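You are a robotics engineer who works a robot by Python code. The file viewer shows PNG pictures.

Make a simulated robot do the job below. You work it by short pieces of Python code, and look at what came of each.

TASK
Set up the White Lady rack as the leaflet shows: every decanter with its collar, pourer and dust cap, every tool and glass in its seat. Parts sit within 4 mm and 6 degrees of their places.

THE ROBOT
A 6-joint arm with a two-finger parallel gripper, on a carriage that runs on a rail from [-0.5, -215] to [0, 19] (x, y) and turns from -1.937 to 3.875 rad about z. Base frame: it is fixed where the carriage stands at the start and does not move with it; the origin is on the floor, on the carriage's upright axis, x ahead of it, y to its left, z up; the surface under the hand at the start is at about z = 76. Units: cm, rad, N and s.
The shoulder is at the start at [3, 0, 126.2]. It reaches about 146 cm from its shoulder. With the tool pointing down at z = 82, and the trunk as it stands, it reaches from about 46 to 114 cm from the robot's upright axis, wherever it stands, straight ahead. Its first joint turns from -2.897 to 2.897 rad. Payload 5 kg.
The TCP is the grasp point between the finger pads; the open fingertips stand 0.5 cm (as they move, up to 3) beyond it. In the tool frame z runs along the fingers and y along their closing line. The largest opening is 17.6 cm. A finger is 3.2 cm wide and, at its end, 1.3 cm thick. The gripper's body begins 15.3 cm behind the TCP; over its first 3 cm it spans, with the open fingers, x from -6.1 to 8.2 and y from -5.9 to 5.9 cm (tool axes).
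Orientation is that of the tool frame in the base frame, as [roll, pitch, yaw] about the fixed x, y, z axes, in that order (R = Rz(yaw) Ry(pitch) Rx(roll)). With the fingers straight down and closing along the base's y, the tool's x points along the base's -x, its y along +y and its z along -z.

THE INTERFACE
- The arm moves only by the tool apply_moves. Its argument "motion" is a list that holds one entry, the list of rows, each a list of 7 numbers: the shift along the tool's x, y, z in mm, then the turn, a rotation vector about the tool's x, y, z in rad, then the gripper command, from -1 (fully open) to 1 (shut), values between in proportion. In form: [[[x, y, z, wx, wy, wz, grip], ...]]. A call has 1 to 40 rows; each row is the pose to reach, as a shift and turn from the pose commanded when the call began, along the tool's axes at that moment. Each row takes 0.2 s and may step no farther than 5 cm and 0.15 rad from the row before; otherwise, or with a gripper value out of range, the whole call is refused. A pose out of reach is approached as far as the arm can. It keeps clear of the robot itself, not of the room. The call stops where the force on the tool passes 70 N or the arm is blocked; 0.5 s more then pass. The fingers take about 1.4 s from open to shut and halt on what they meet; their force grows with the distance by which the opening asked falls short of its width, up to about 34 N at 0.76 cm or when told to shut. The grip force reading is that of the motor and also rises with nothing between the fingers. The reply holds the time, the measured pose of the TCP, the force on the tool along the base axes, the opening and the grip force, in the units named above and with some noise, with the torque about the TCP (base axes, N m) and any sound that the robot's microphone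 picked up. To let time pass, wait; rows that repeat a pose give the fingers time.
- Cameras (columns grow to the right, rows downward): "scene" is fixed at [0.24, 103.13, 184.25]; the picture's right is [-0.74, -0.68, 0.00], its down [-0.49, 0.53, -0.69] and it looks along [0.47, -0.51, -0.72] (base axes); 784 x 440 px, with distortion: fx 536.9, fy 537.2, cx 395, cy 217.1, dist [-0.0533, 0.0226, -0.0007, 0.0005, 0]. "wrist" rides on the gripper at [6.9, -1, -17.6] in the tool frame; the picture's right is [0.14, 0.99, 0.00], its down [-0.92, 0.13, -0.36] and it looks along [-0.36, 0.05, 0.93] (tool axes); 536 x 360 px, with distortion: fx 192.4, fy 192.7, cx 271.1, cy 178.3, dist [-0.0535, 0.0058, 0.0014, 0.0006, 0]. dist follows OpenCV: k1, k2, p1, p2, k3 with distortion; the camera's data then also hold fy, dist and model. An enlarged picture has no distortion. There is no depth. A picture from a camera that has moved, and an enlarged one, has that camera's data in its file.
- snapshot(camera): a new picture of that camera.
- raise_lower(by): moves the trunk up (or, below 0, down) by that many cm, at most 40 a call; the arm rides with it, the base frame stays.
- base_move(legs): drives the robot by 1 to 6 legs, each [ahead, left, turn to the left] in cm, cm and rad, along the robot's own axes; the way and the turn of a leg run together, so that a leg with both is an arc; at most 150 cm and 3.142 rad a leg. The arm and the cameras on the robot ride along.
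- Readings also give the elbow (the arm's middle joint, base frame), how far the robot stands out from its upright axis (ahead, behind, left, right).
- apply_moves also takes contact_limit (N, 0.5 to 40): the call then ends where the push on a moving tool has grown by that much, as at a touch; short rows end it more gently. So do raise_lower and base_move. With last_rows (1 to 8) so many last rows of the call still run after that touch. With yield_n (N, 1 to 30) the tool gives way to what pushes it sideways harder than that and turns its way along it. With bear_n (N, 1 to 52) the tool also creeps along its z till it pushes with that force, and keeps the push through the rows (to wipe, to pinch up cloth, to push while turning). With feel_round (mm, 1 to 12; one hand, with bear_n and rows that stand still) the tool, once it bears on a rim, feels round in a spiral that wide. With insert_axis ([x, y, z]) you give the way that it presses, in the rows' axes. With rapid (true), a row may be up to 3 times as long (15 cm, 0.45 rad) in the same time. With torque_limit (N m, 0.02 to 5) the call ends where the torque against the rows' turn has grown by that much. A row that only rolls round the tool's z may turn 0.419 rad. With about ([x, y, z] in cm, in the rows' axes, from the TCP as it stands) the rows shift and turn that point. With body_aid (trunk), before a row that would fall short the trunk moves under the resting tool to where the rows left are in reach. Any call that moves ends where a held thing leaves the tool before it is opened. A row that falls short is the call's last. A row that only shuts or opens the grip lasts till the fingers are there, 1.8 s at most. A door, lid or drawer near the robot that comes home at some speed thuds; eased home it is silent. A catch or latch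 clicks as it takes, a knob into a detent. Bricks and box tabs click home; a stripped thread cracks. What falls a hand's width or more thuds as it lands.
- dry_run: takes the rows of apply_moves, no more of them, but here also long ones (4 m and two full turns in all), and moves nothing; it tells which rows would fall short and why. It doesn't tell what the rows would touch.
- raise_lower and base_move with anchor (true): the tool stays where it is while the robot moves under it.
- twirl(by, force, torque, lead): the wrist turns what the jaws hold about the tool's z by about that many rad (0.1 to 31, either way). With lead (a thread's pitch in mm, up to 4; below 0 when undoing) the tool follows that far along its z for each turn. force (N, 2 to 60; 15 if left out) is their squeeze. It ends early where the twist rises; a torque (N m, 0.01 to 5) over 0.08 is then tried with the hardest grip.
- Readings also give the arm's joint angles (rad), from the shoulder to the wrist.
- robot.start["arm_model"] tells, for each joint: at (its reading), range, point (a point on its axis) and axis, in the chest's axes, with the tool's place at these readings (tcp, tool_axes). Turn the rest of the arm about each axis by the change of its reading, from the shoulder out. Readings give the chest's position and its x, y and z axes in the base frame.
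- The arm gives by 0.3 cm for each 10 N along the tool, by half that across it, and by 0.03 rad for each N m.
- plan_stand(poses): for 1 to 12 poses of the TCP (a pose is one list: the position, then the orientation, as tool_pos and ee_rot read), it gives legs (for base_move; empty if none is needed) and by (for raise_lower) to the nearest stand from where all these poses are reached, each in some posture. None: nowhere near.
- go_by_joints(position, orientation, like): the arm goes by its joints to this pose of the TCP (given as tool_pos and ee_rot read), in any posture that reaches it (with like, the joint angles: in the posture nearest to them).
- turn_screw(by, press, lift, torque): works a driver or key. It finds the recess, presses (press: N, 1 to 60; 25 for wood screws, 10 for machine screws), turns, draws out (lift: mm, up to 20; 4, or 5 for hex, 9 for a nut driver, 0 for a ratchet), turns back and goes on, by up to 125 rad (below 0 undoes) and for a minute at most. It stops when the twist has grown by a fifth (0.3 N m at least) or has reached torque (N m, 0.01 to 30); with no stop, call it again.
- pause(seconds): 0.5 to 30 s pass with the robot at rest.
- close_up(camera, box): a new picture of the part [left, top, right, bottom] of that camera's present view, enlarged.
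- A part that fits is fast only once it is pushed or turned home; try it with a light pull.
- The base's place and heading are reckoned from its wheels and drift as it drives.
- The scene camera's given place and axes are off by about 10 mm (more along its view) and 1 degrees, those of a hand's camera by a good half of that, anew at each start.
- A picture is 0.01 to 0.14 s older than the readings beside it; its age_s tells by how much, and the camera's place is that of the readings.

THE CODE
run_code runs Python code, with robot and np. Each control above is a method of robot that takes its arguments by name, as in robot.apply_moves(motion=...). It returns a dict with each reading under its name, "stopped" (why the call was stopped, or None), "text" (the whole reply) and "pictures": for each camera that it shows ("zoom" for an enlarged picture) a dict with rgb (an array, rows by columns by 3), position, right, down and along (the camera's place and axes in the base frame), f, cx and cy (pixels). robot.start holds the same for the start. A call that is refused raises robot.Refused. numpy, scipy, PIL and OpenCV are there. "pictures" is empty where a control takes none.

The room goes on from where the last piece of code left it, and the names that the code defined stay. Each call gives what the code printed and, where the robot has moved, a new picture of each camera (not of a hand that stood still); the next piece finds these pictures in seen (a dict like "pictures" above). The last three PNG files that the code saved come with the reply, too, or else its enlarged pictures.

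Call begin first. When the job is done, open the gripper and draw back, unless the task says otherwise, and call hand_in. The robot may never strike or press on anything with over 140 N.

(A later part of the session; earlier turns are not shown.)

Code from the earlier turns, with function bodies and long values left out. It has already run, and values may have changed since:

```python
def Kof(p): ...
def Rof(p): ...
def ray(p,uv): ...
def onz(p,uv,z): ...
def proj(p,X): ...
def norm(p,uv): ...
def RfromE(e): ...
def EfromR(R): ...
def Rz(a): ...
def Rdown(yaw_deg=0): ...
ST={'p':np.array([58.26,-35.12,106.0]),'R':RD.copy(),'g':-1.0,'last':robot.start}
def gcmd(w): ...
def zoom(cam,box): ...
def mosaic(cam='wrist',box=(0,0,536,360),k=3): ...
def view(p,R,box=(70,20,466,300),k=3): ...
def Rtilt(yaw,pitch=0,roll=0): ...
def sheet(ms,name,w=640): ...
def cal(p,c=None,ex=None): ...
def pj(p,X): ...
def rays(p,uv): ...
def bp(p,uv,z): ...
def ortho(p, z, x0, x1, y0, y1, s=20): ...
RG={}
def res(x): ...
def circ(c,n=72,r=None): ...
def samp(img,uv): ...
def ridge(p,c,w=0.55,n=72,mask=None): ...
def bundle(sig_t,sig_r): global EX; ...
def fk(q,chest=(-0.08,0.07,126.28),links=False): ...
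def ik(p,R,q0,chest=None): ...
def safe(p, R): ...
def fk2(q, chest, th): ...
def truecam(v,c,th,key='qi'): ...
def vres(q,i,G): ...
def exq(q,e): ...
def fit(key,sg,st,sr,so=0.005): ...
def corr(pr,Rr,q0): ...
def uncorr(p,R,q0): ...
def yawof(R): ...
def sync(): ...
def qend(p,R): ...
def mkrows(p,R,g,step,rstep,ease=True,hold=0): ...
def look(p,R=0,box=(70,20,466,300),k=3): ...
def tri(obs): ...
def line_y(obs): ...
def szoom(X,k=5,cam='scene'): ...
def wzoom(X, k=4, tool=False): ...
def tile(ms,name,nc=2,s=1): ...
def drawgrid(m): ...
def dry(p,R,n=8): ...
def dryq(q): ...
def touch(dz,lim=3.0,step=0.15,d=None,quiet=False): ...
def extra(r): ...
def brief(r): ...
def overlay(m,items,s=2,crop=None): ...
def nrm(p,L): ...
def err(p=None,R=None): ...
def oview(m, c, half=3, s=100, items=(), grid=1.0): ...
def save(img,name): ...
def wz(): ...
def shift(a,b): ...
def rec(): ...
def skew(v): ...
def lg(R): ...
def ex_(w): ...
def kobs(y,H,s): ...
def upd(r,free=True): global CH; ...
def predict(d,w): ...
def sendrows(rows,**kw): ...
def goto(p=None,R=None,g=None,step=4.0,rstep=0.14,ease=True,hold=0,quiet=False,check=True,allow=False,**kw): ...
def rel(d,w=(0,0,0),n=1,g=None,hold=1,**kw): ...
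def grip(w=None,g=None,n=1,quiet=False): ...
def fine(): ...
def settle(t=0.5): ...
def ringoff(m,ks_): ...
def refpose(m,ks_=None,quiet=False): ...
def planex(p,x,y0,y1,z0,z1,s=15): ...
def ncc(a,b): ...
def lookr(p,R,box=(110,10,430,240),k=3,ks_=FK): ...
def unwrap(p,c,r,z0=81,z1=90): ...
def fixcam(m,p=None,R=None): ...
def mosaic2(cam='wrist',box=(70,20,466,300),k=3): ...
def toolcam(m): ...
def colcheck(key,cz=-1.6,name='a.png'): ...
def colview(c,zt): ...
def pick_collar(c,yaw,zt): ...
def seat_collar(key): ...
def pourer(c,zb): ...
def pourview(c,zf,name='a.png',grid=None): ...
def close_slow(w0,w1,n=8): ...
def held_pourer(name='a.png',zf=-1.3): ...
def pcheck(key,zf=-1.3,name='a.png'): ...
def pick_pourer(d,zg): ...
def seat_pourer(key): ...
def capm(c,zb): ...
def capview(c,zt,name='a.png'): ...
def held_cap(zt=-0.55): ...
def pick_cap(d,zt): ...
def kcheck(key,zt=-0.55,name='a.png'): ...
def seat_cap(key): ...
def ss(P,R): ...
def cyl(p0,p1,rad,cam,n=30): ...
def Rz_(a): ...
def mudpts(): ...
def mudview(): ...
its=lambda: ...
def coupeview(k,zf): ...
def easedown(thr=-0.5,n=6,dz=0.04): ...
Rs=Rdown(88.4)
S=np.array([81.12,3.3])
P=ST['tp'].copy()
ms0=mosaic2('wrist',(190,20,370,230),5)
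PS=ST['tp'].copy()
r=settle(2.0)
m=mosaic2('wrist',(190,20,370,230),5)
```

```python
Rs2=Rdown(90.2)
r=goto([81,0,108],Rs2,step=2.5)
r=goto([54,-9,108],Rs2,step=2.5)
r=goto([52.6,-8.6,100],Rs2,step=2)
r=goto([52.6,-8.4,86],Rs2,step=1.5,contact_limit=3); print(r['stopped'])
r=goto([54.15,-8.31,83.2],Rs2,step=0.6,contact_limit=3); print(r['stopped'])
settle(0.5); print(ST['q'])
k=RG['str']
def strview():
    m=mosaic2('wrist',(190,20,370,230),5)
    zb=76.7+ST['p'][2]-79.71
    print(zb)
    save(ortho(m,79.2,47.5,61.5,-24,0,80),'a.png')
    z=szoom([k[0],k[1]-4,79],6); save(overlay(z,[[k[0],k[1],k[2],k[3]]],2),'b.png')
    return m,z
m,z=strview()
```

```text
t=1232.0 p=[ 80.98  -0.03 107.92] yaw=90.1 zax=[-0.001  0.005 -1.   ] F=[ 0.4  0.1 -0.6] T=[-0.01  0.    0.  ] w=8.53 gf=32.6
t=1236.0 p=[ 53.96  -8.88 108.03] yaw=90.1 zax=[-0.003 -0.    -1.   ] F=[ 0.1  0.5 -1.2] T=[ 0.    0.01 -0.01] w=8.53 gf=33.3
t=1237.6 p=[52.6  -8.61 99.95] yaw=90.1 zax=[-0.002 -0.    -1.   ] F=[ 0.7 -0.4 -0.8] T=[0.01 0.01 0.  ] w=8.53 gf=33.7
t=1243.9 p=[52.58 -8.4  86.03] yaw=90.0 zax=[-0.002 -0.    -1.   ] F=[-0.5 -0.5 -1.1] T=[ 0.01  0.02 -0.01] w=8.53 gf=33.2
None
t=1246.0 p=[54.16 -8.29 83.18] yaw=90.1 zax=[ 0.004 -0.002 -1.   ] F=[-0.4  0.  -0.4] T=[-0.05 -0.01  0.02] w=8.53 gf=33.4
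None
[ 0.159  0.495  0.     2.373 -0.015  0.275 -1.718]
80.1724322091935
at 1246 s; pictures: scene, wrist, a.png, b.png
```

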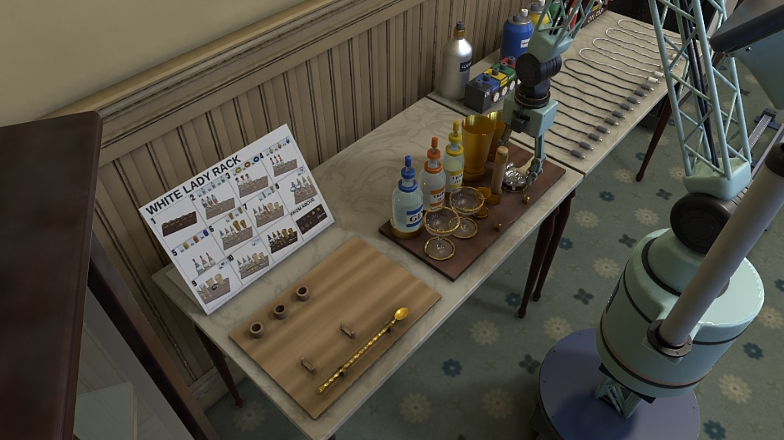

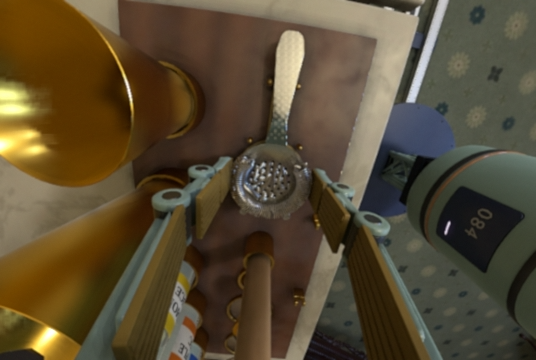

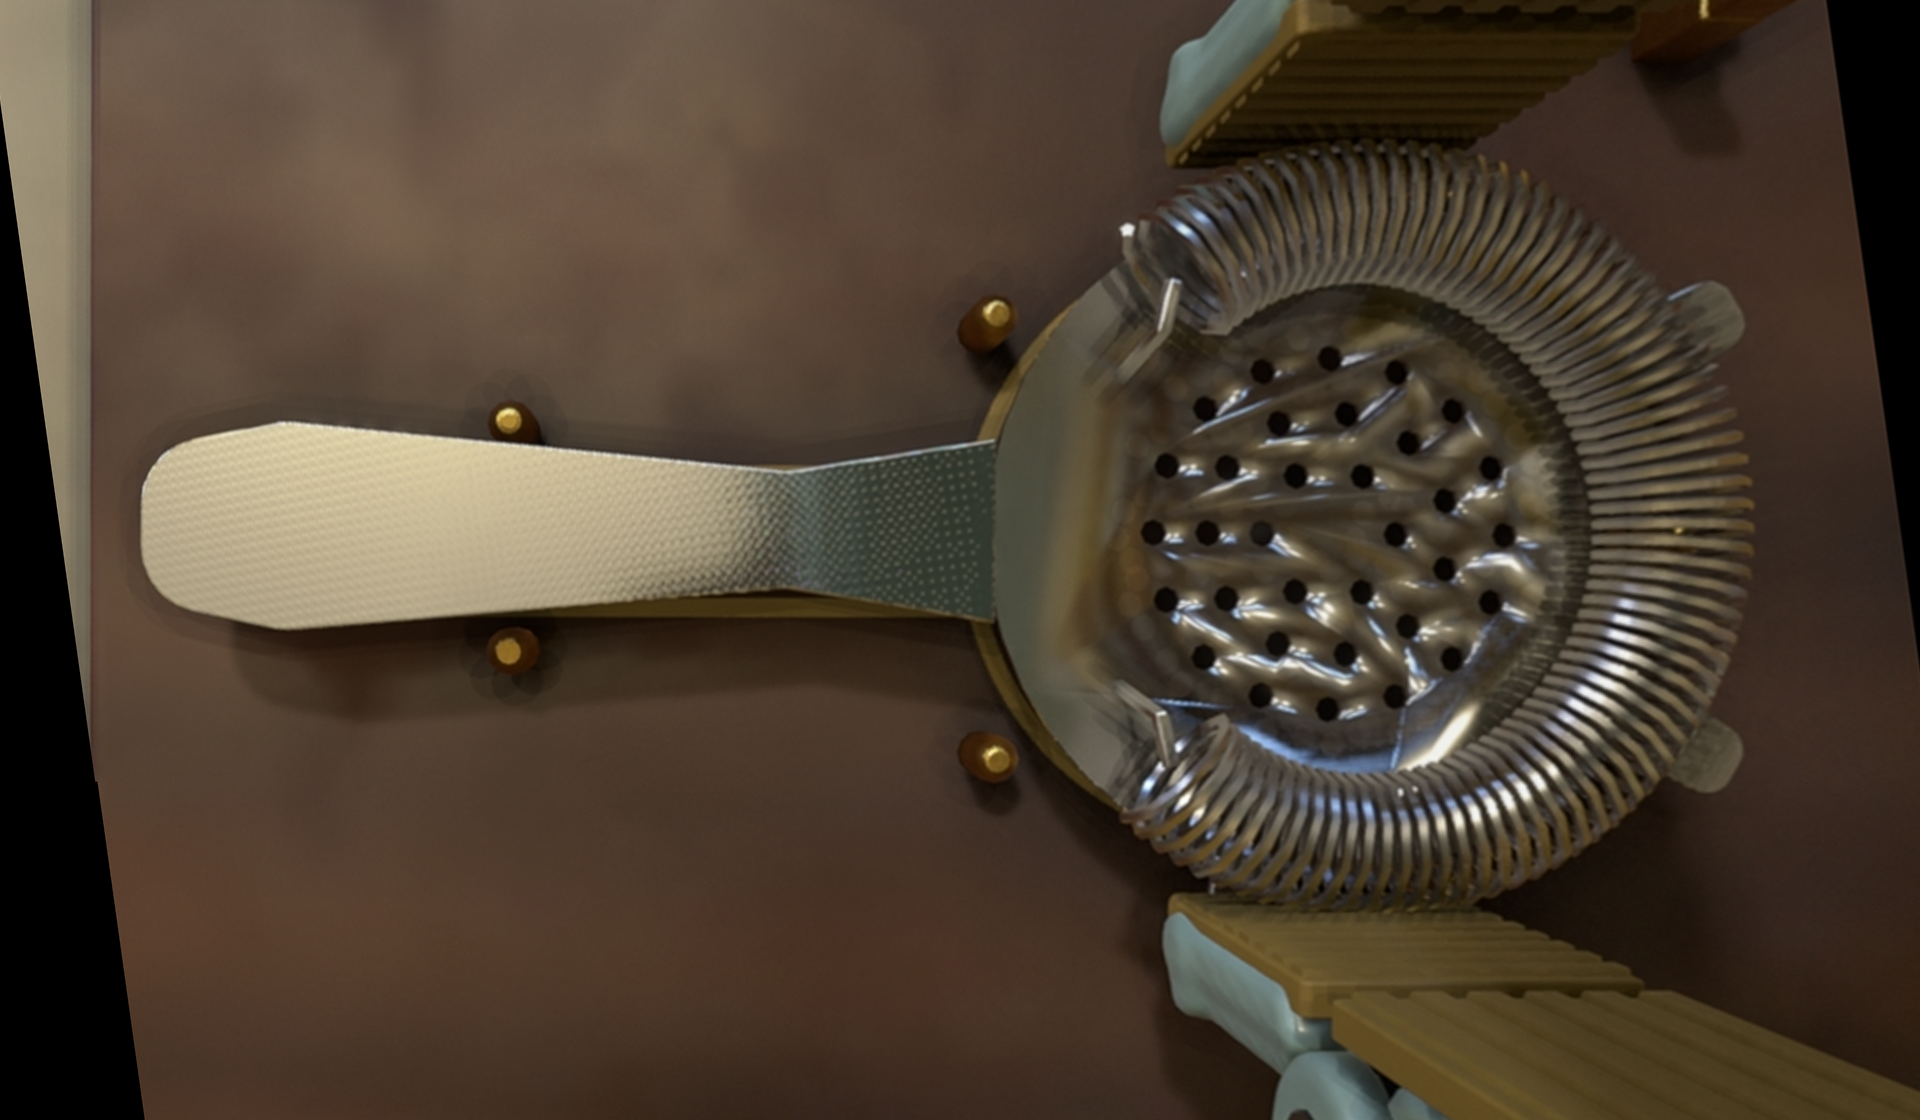

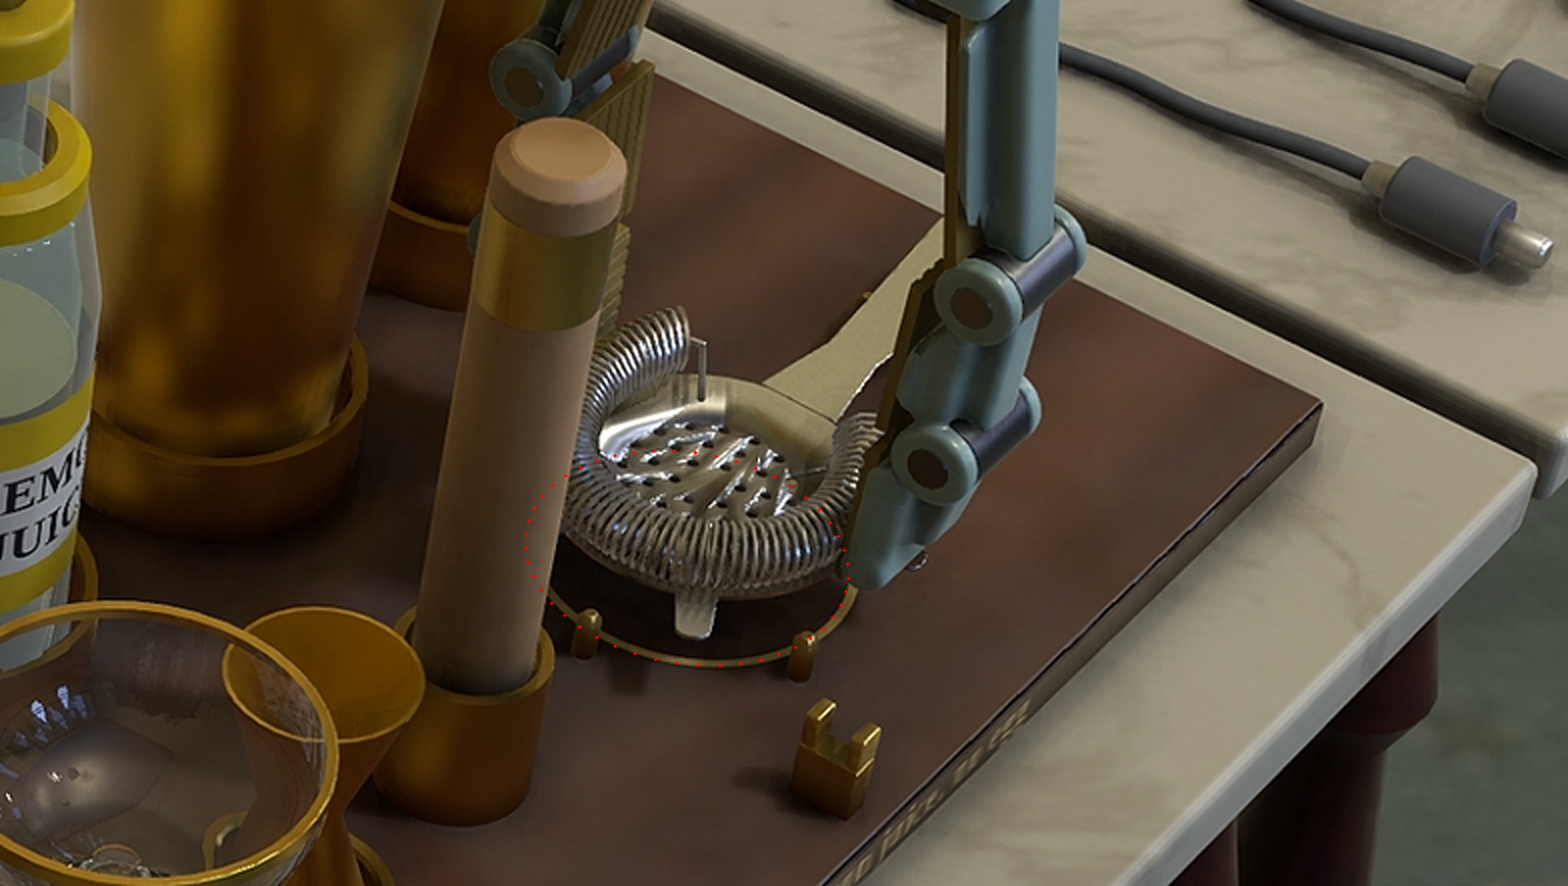

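```python
r=rel([0,0,-0.7],w=(0,0,0.0055),n=3,hold=2)
settle(0.5); print(ST['p'])
m,z=strview()
```

```text
[54.155 -8.256 82.512]
79.50189718022845
at 1248 s; pictures: scene, wrist, a.png, b.png
```

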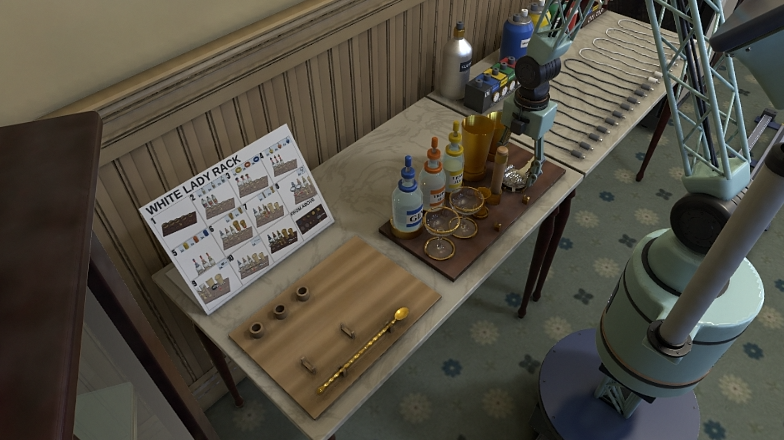

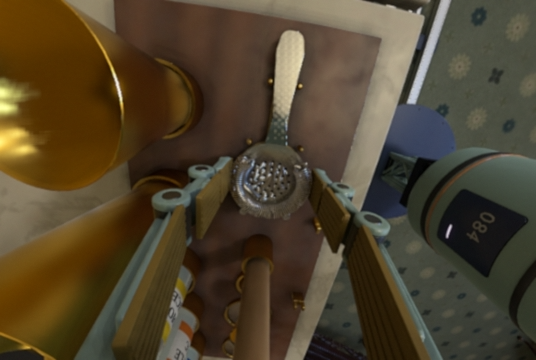

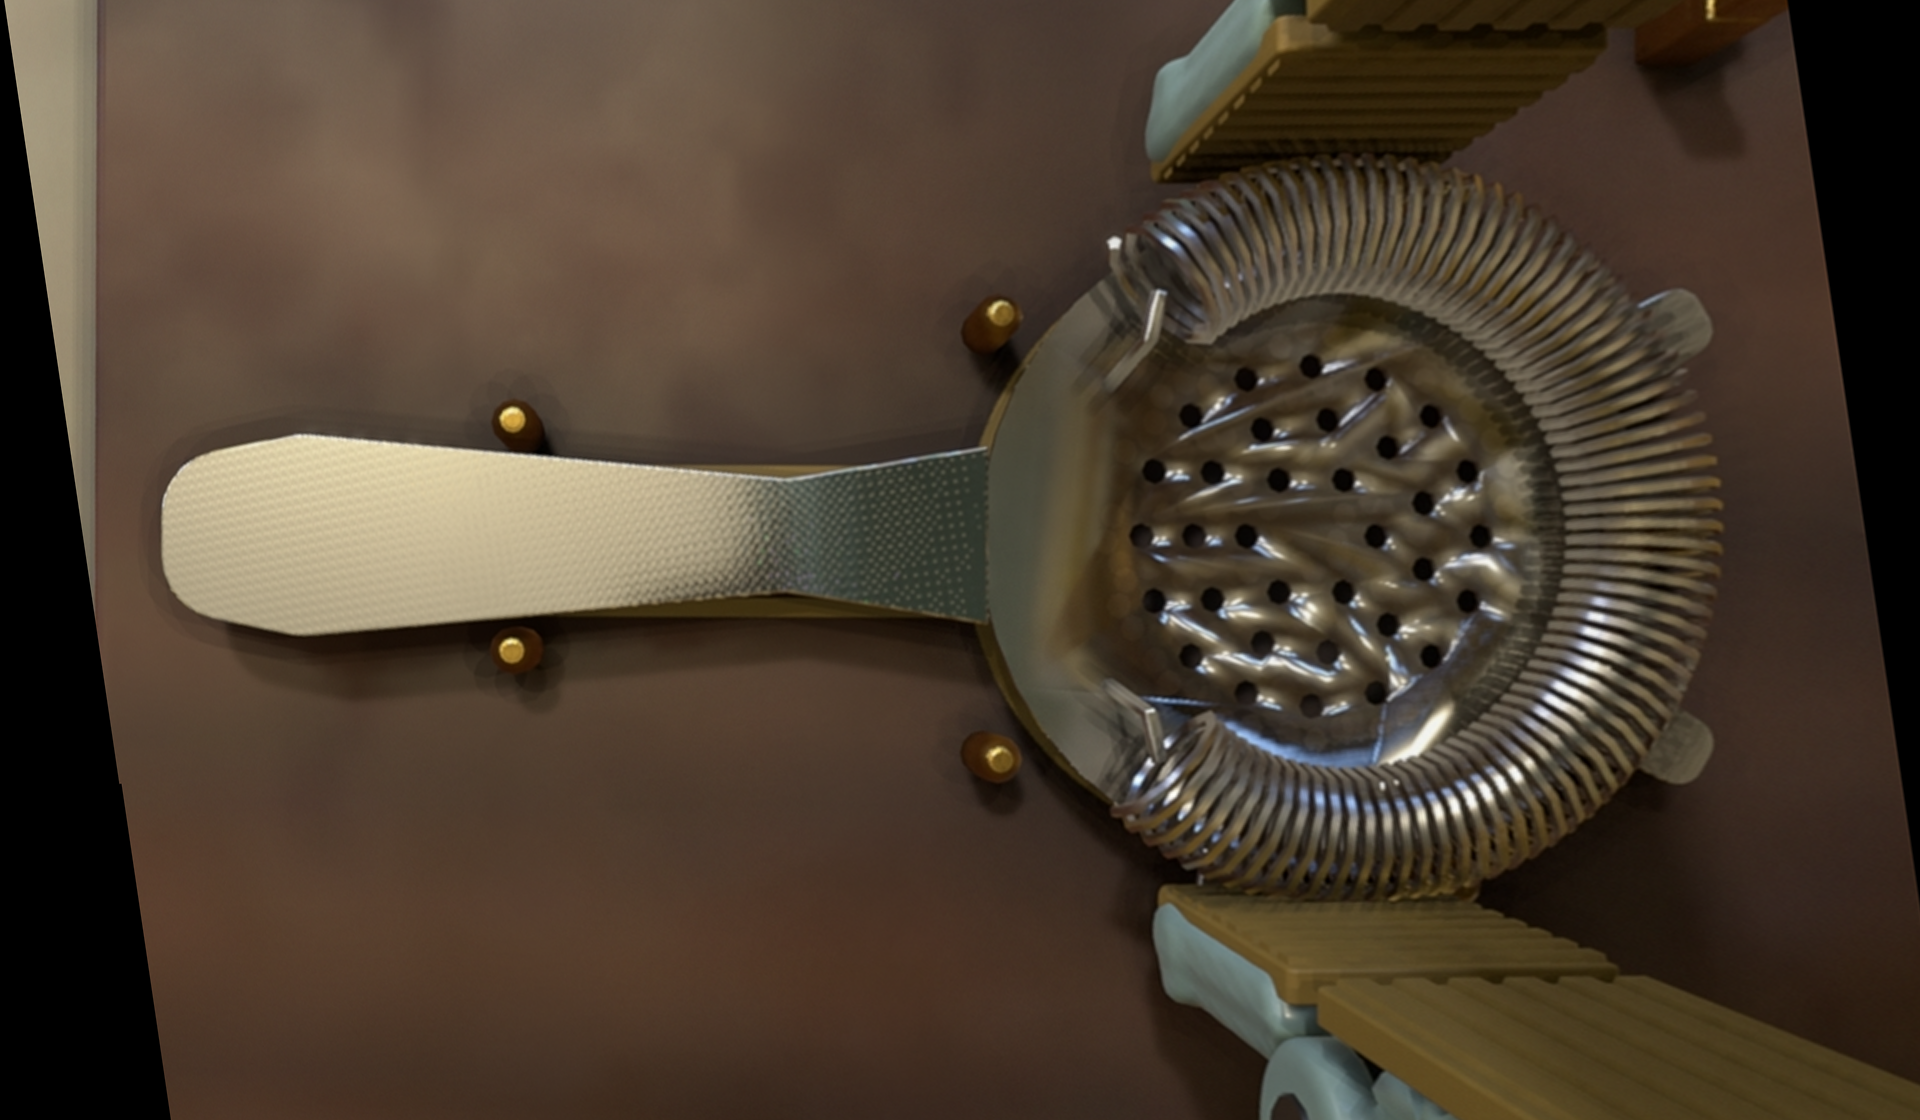

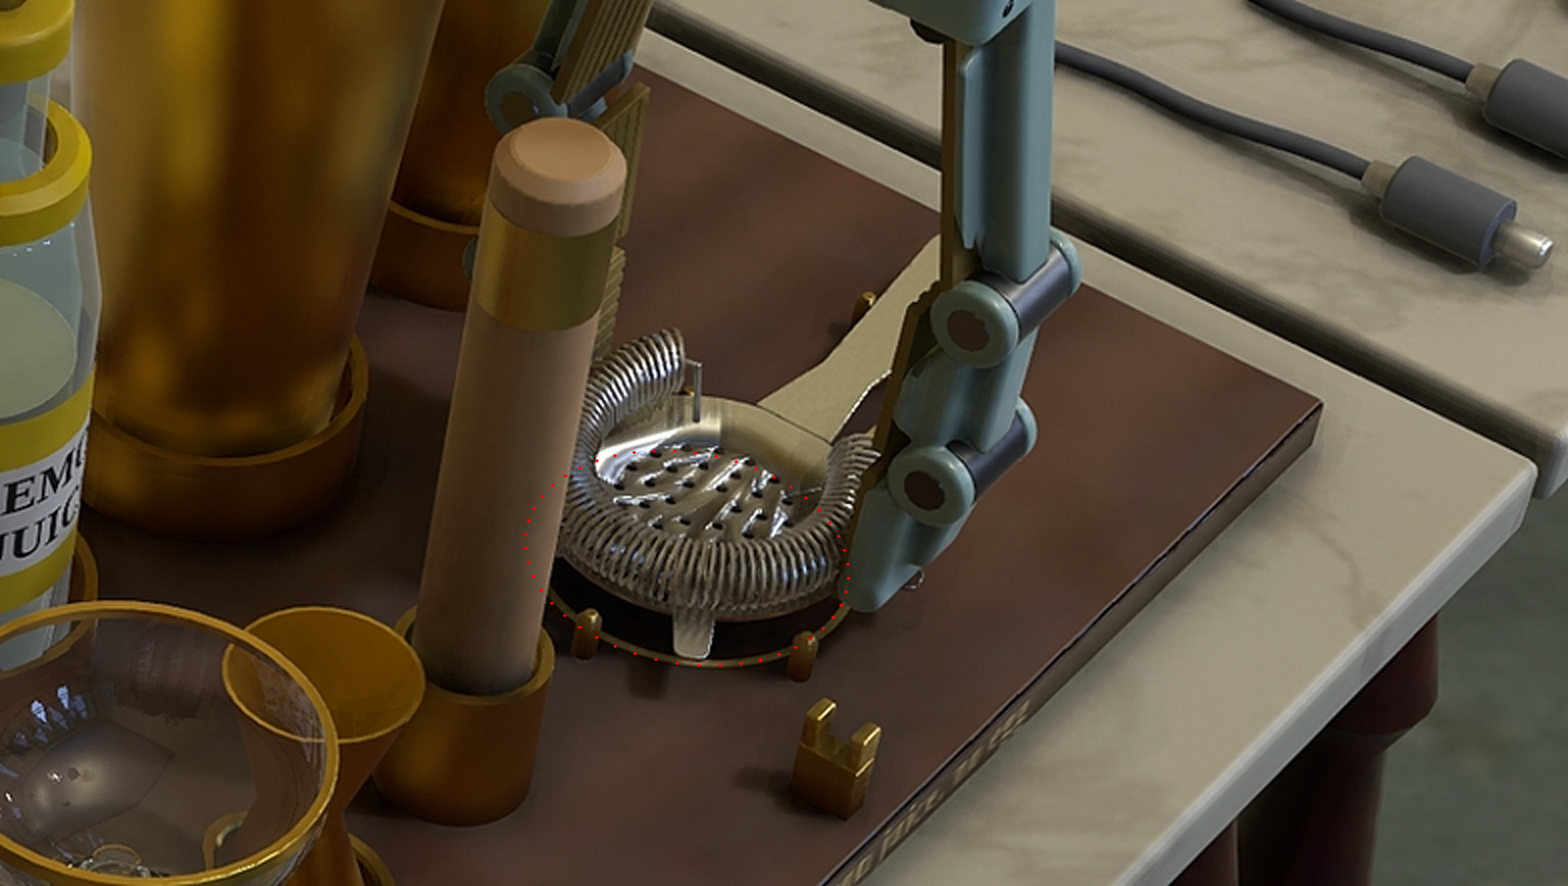

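```python
r=touch(1.8,lim=2.5,step=0.06)
r=settle(0.8); print(brief(r))
m,z=strview()
```

```text
t=1253.9 p=[54.13 -8.35 81.13] yaw=90.4 zax=[ 0.005 -0.001 -1.   ] F=[-0.3  0.1 -0.6] T=[ 0.02  0.   -0.02] w=8.53 gf=33.1 STOP:stopped in row 27: the force on the tool changed by as much as was asked; t
t=1254.7 p=[54.17 -8.31 81.1 ] yaw=90.5 zax=[ 0.005 -0.001 -1.   ] F=[ 0.09 -0.27  0.14] T=[-0.04  0.01  0.03] w=8.53 gf=32.9
78.09142109668362
at 1255 s; pictures: scene, wrist, a.png, b.png
```

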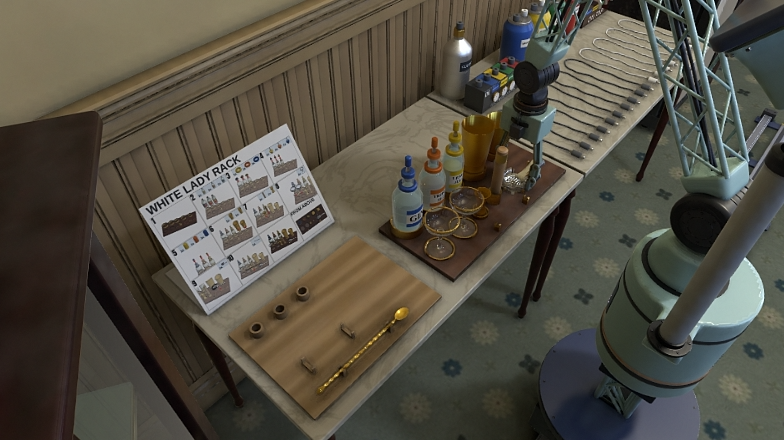

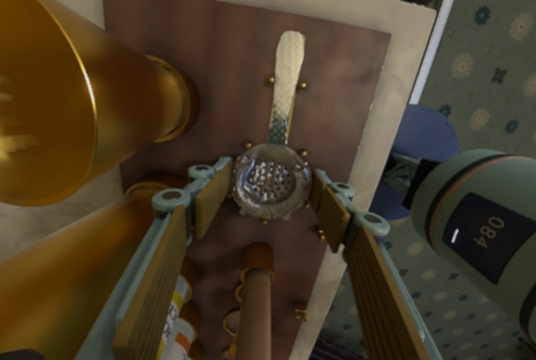

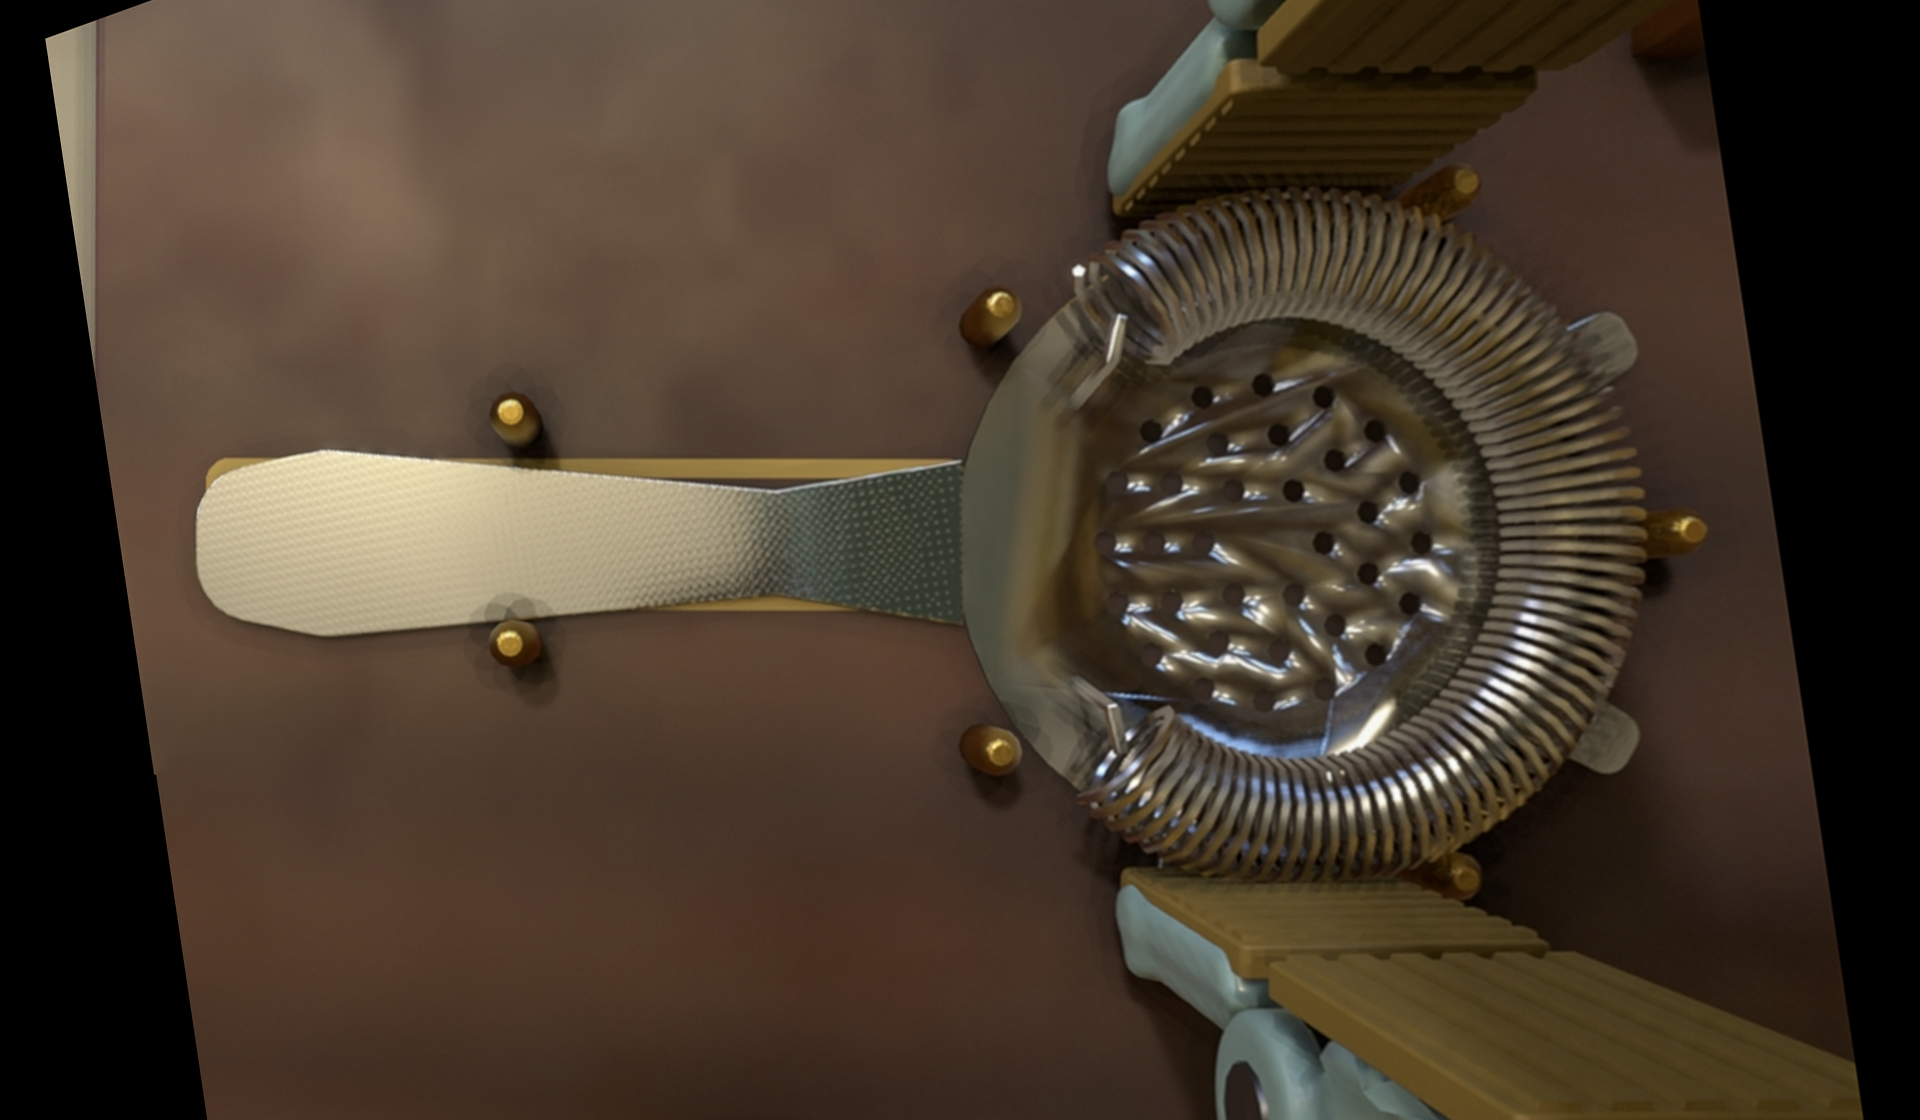

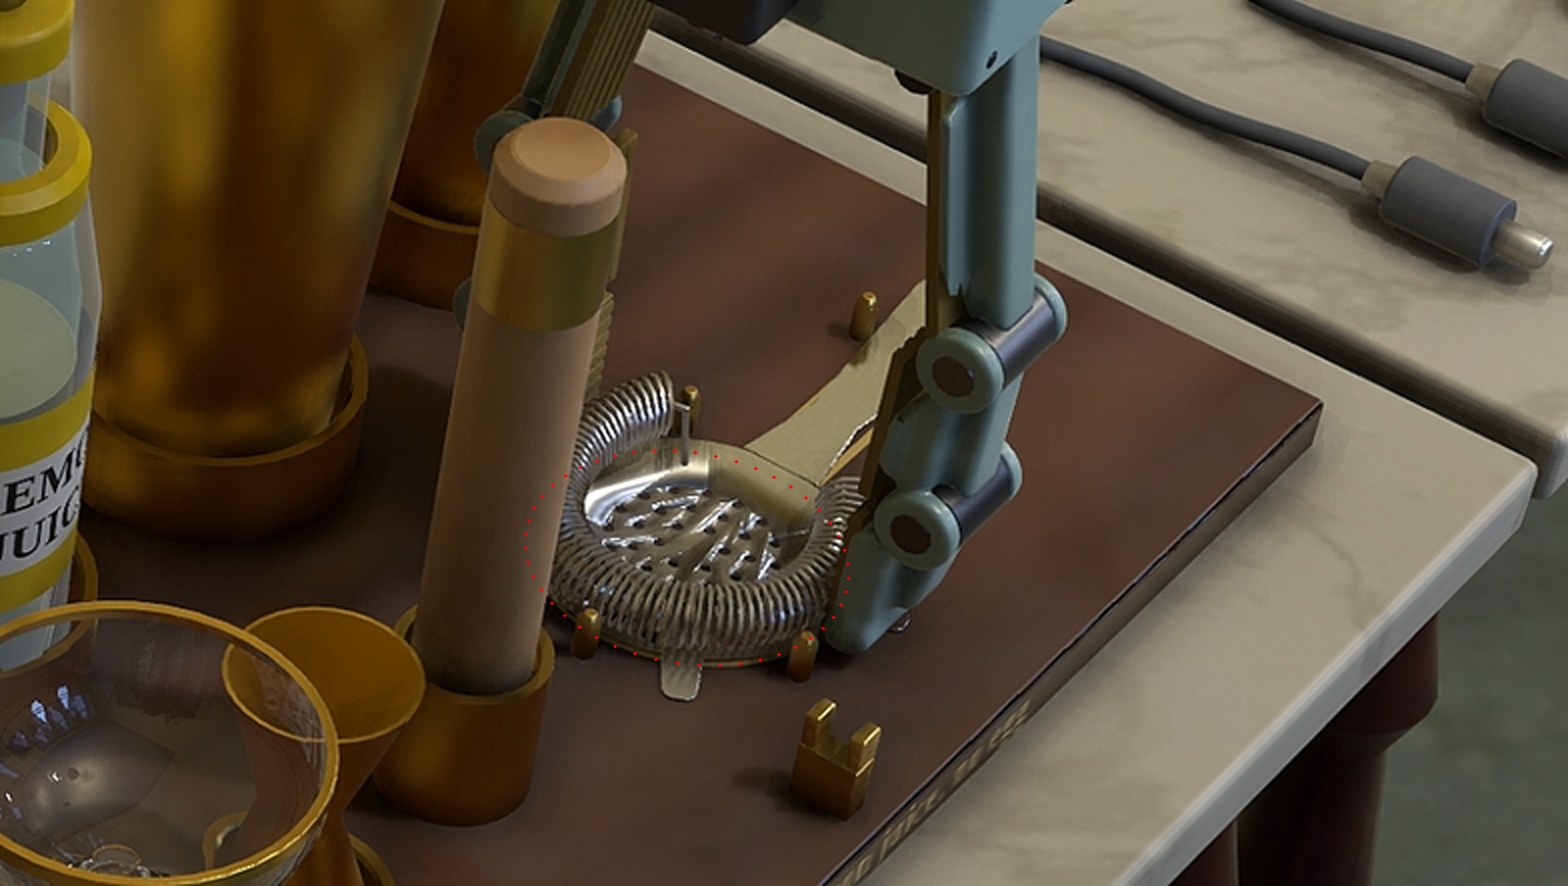

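```python
r=rel([-0.09,0.05,0.03],hold=2)
r=close_slow(7.6,9.1,8)
r=grip(9.5)
P=ST['tp'].copy(); Rc=ST['tR'].copy()
r=goto([P[0],P[1],84.2],Rc,step=0.5,contact_limit=2.5); print(r['stopped'])
r=goto([52.5,-8.6,87],Rc,step=1.0,contact_limit=2.5); print(r['stopped'])
r=grip(7.0)
settle(0.5)
m=mosaic2('wrist',(170,20,370,230),5)
save(ortho(m,78.1,46,60,-24,0,80),'a.png')
z=szoom([k[0],k[1]-4,79],6); save(overlay(z,[[k[0],k[1],k[2],k[3]]],2),'b.png')
```

```text
t=1257.9 p=[54.05 -8.33 81.15] yaw=90.5 zax=[ 0.002 -0.    -1.   ] F=[ 0.21 -0.41 -0.39] T=[-0.01  0.03  0.02] w=9.10 gf=0.1
t=1258.6 p=[54.05 -8.33 81.15] yaw=90.5 zax=[ 0.002 -0.    -1.   ] F=[-0.13 -0.18  0.1 ] T=[ 0.   -0.01  0.02] w=9.53 gf=0.1
t=1260.8 p=[54.01 -8.27 84.16] yaw=90.5 zax=[ 0.001 -0.    -1.   ] F=[ 0.1  0.1 -0.5] T=[ 0.01 -0.01 -0.02] w=9.53 gf=0.1
None
t=1262.6 p=[52.55 -8.63 87.  ] yaw=90.4 zax=[ 0.002 -0.    -1.   ] F=[ 0.3 -0.3 -0.6] T=[-0.01 -0.07 -0.02] w=9.53 gf=0.1
None
t=1263.4 p=[52.55 -8.63 86.99] yaw=90.4 zax=[ 0.002 -0.    -1.   ] F=[ 0.12 -0.44 -0.18] T=[-0.03  0.01  0.02] w=7.05 gf=0.1
at 1264 s; pictures: scene, wrist, a.png, b.png
```

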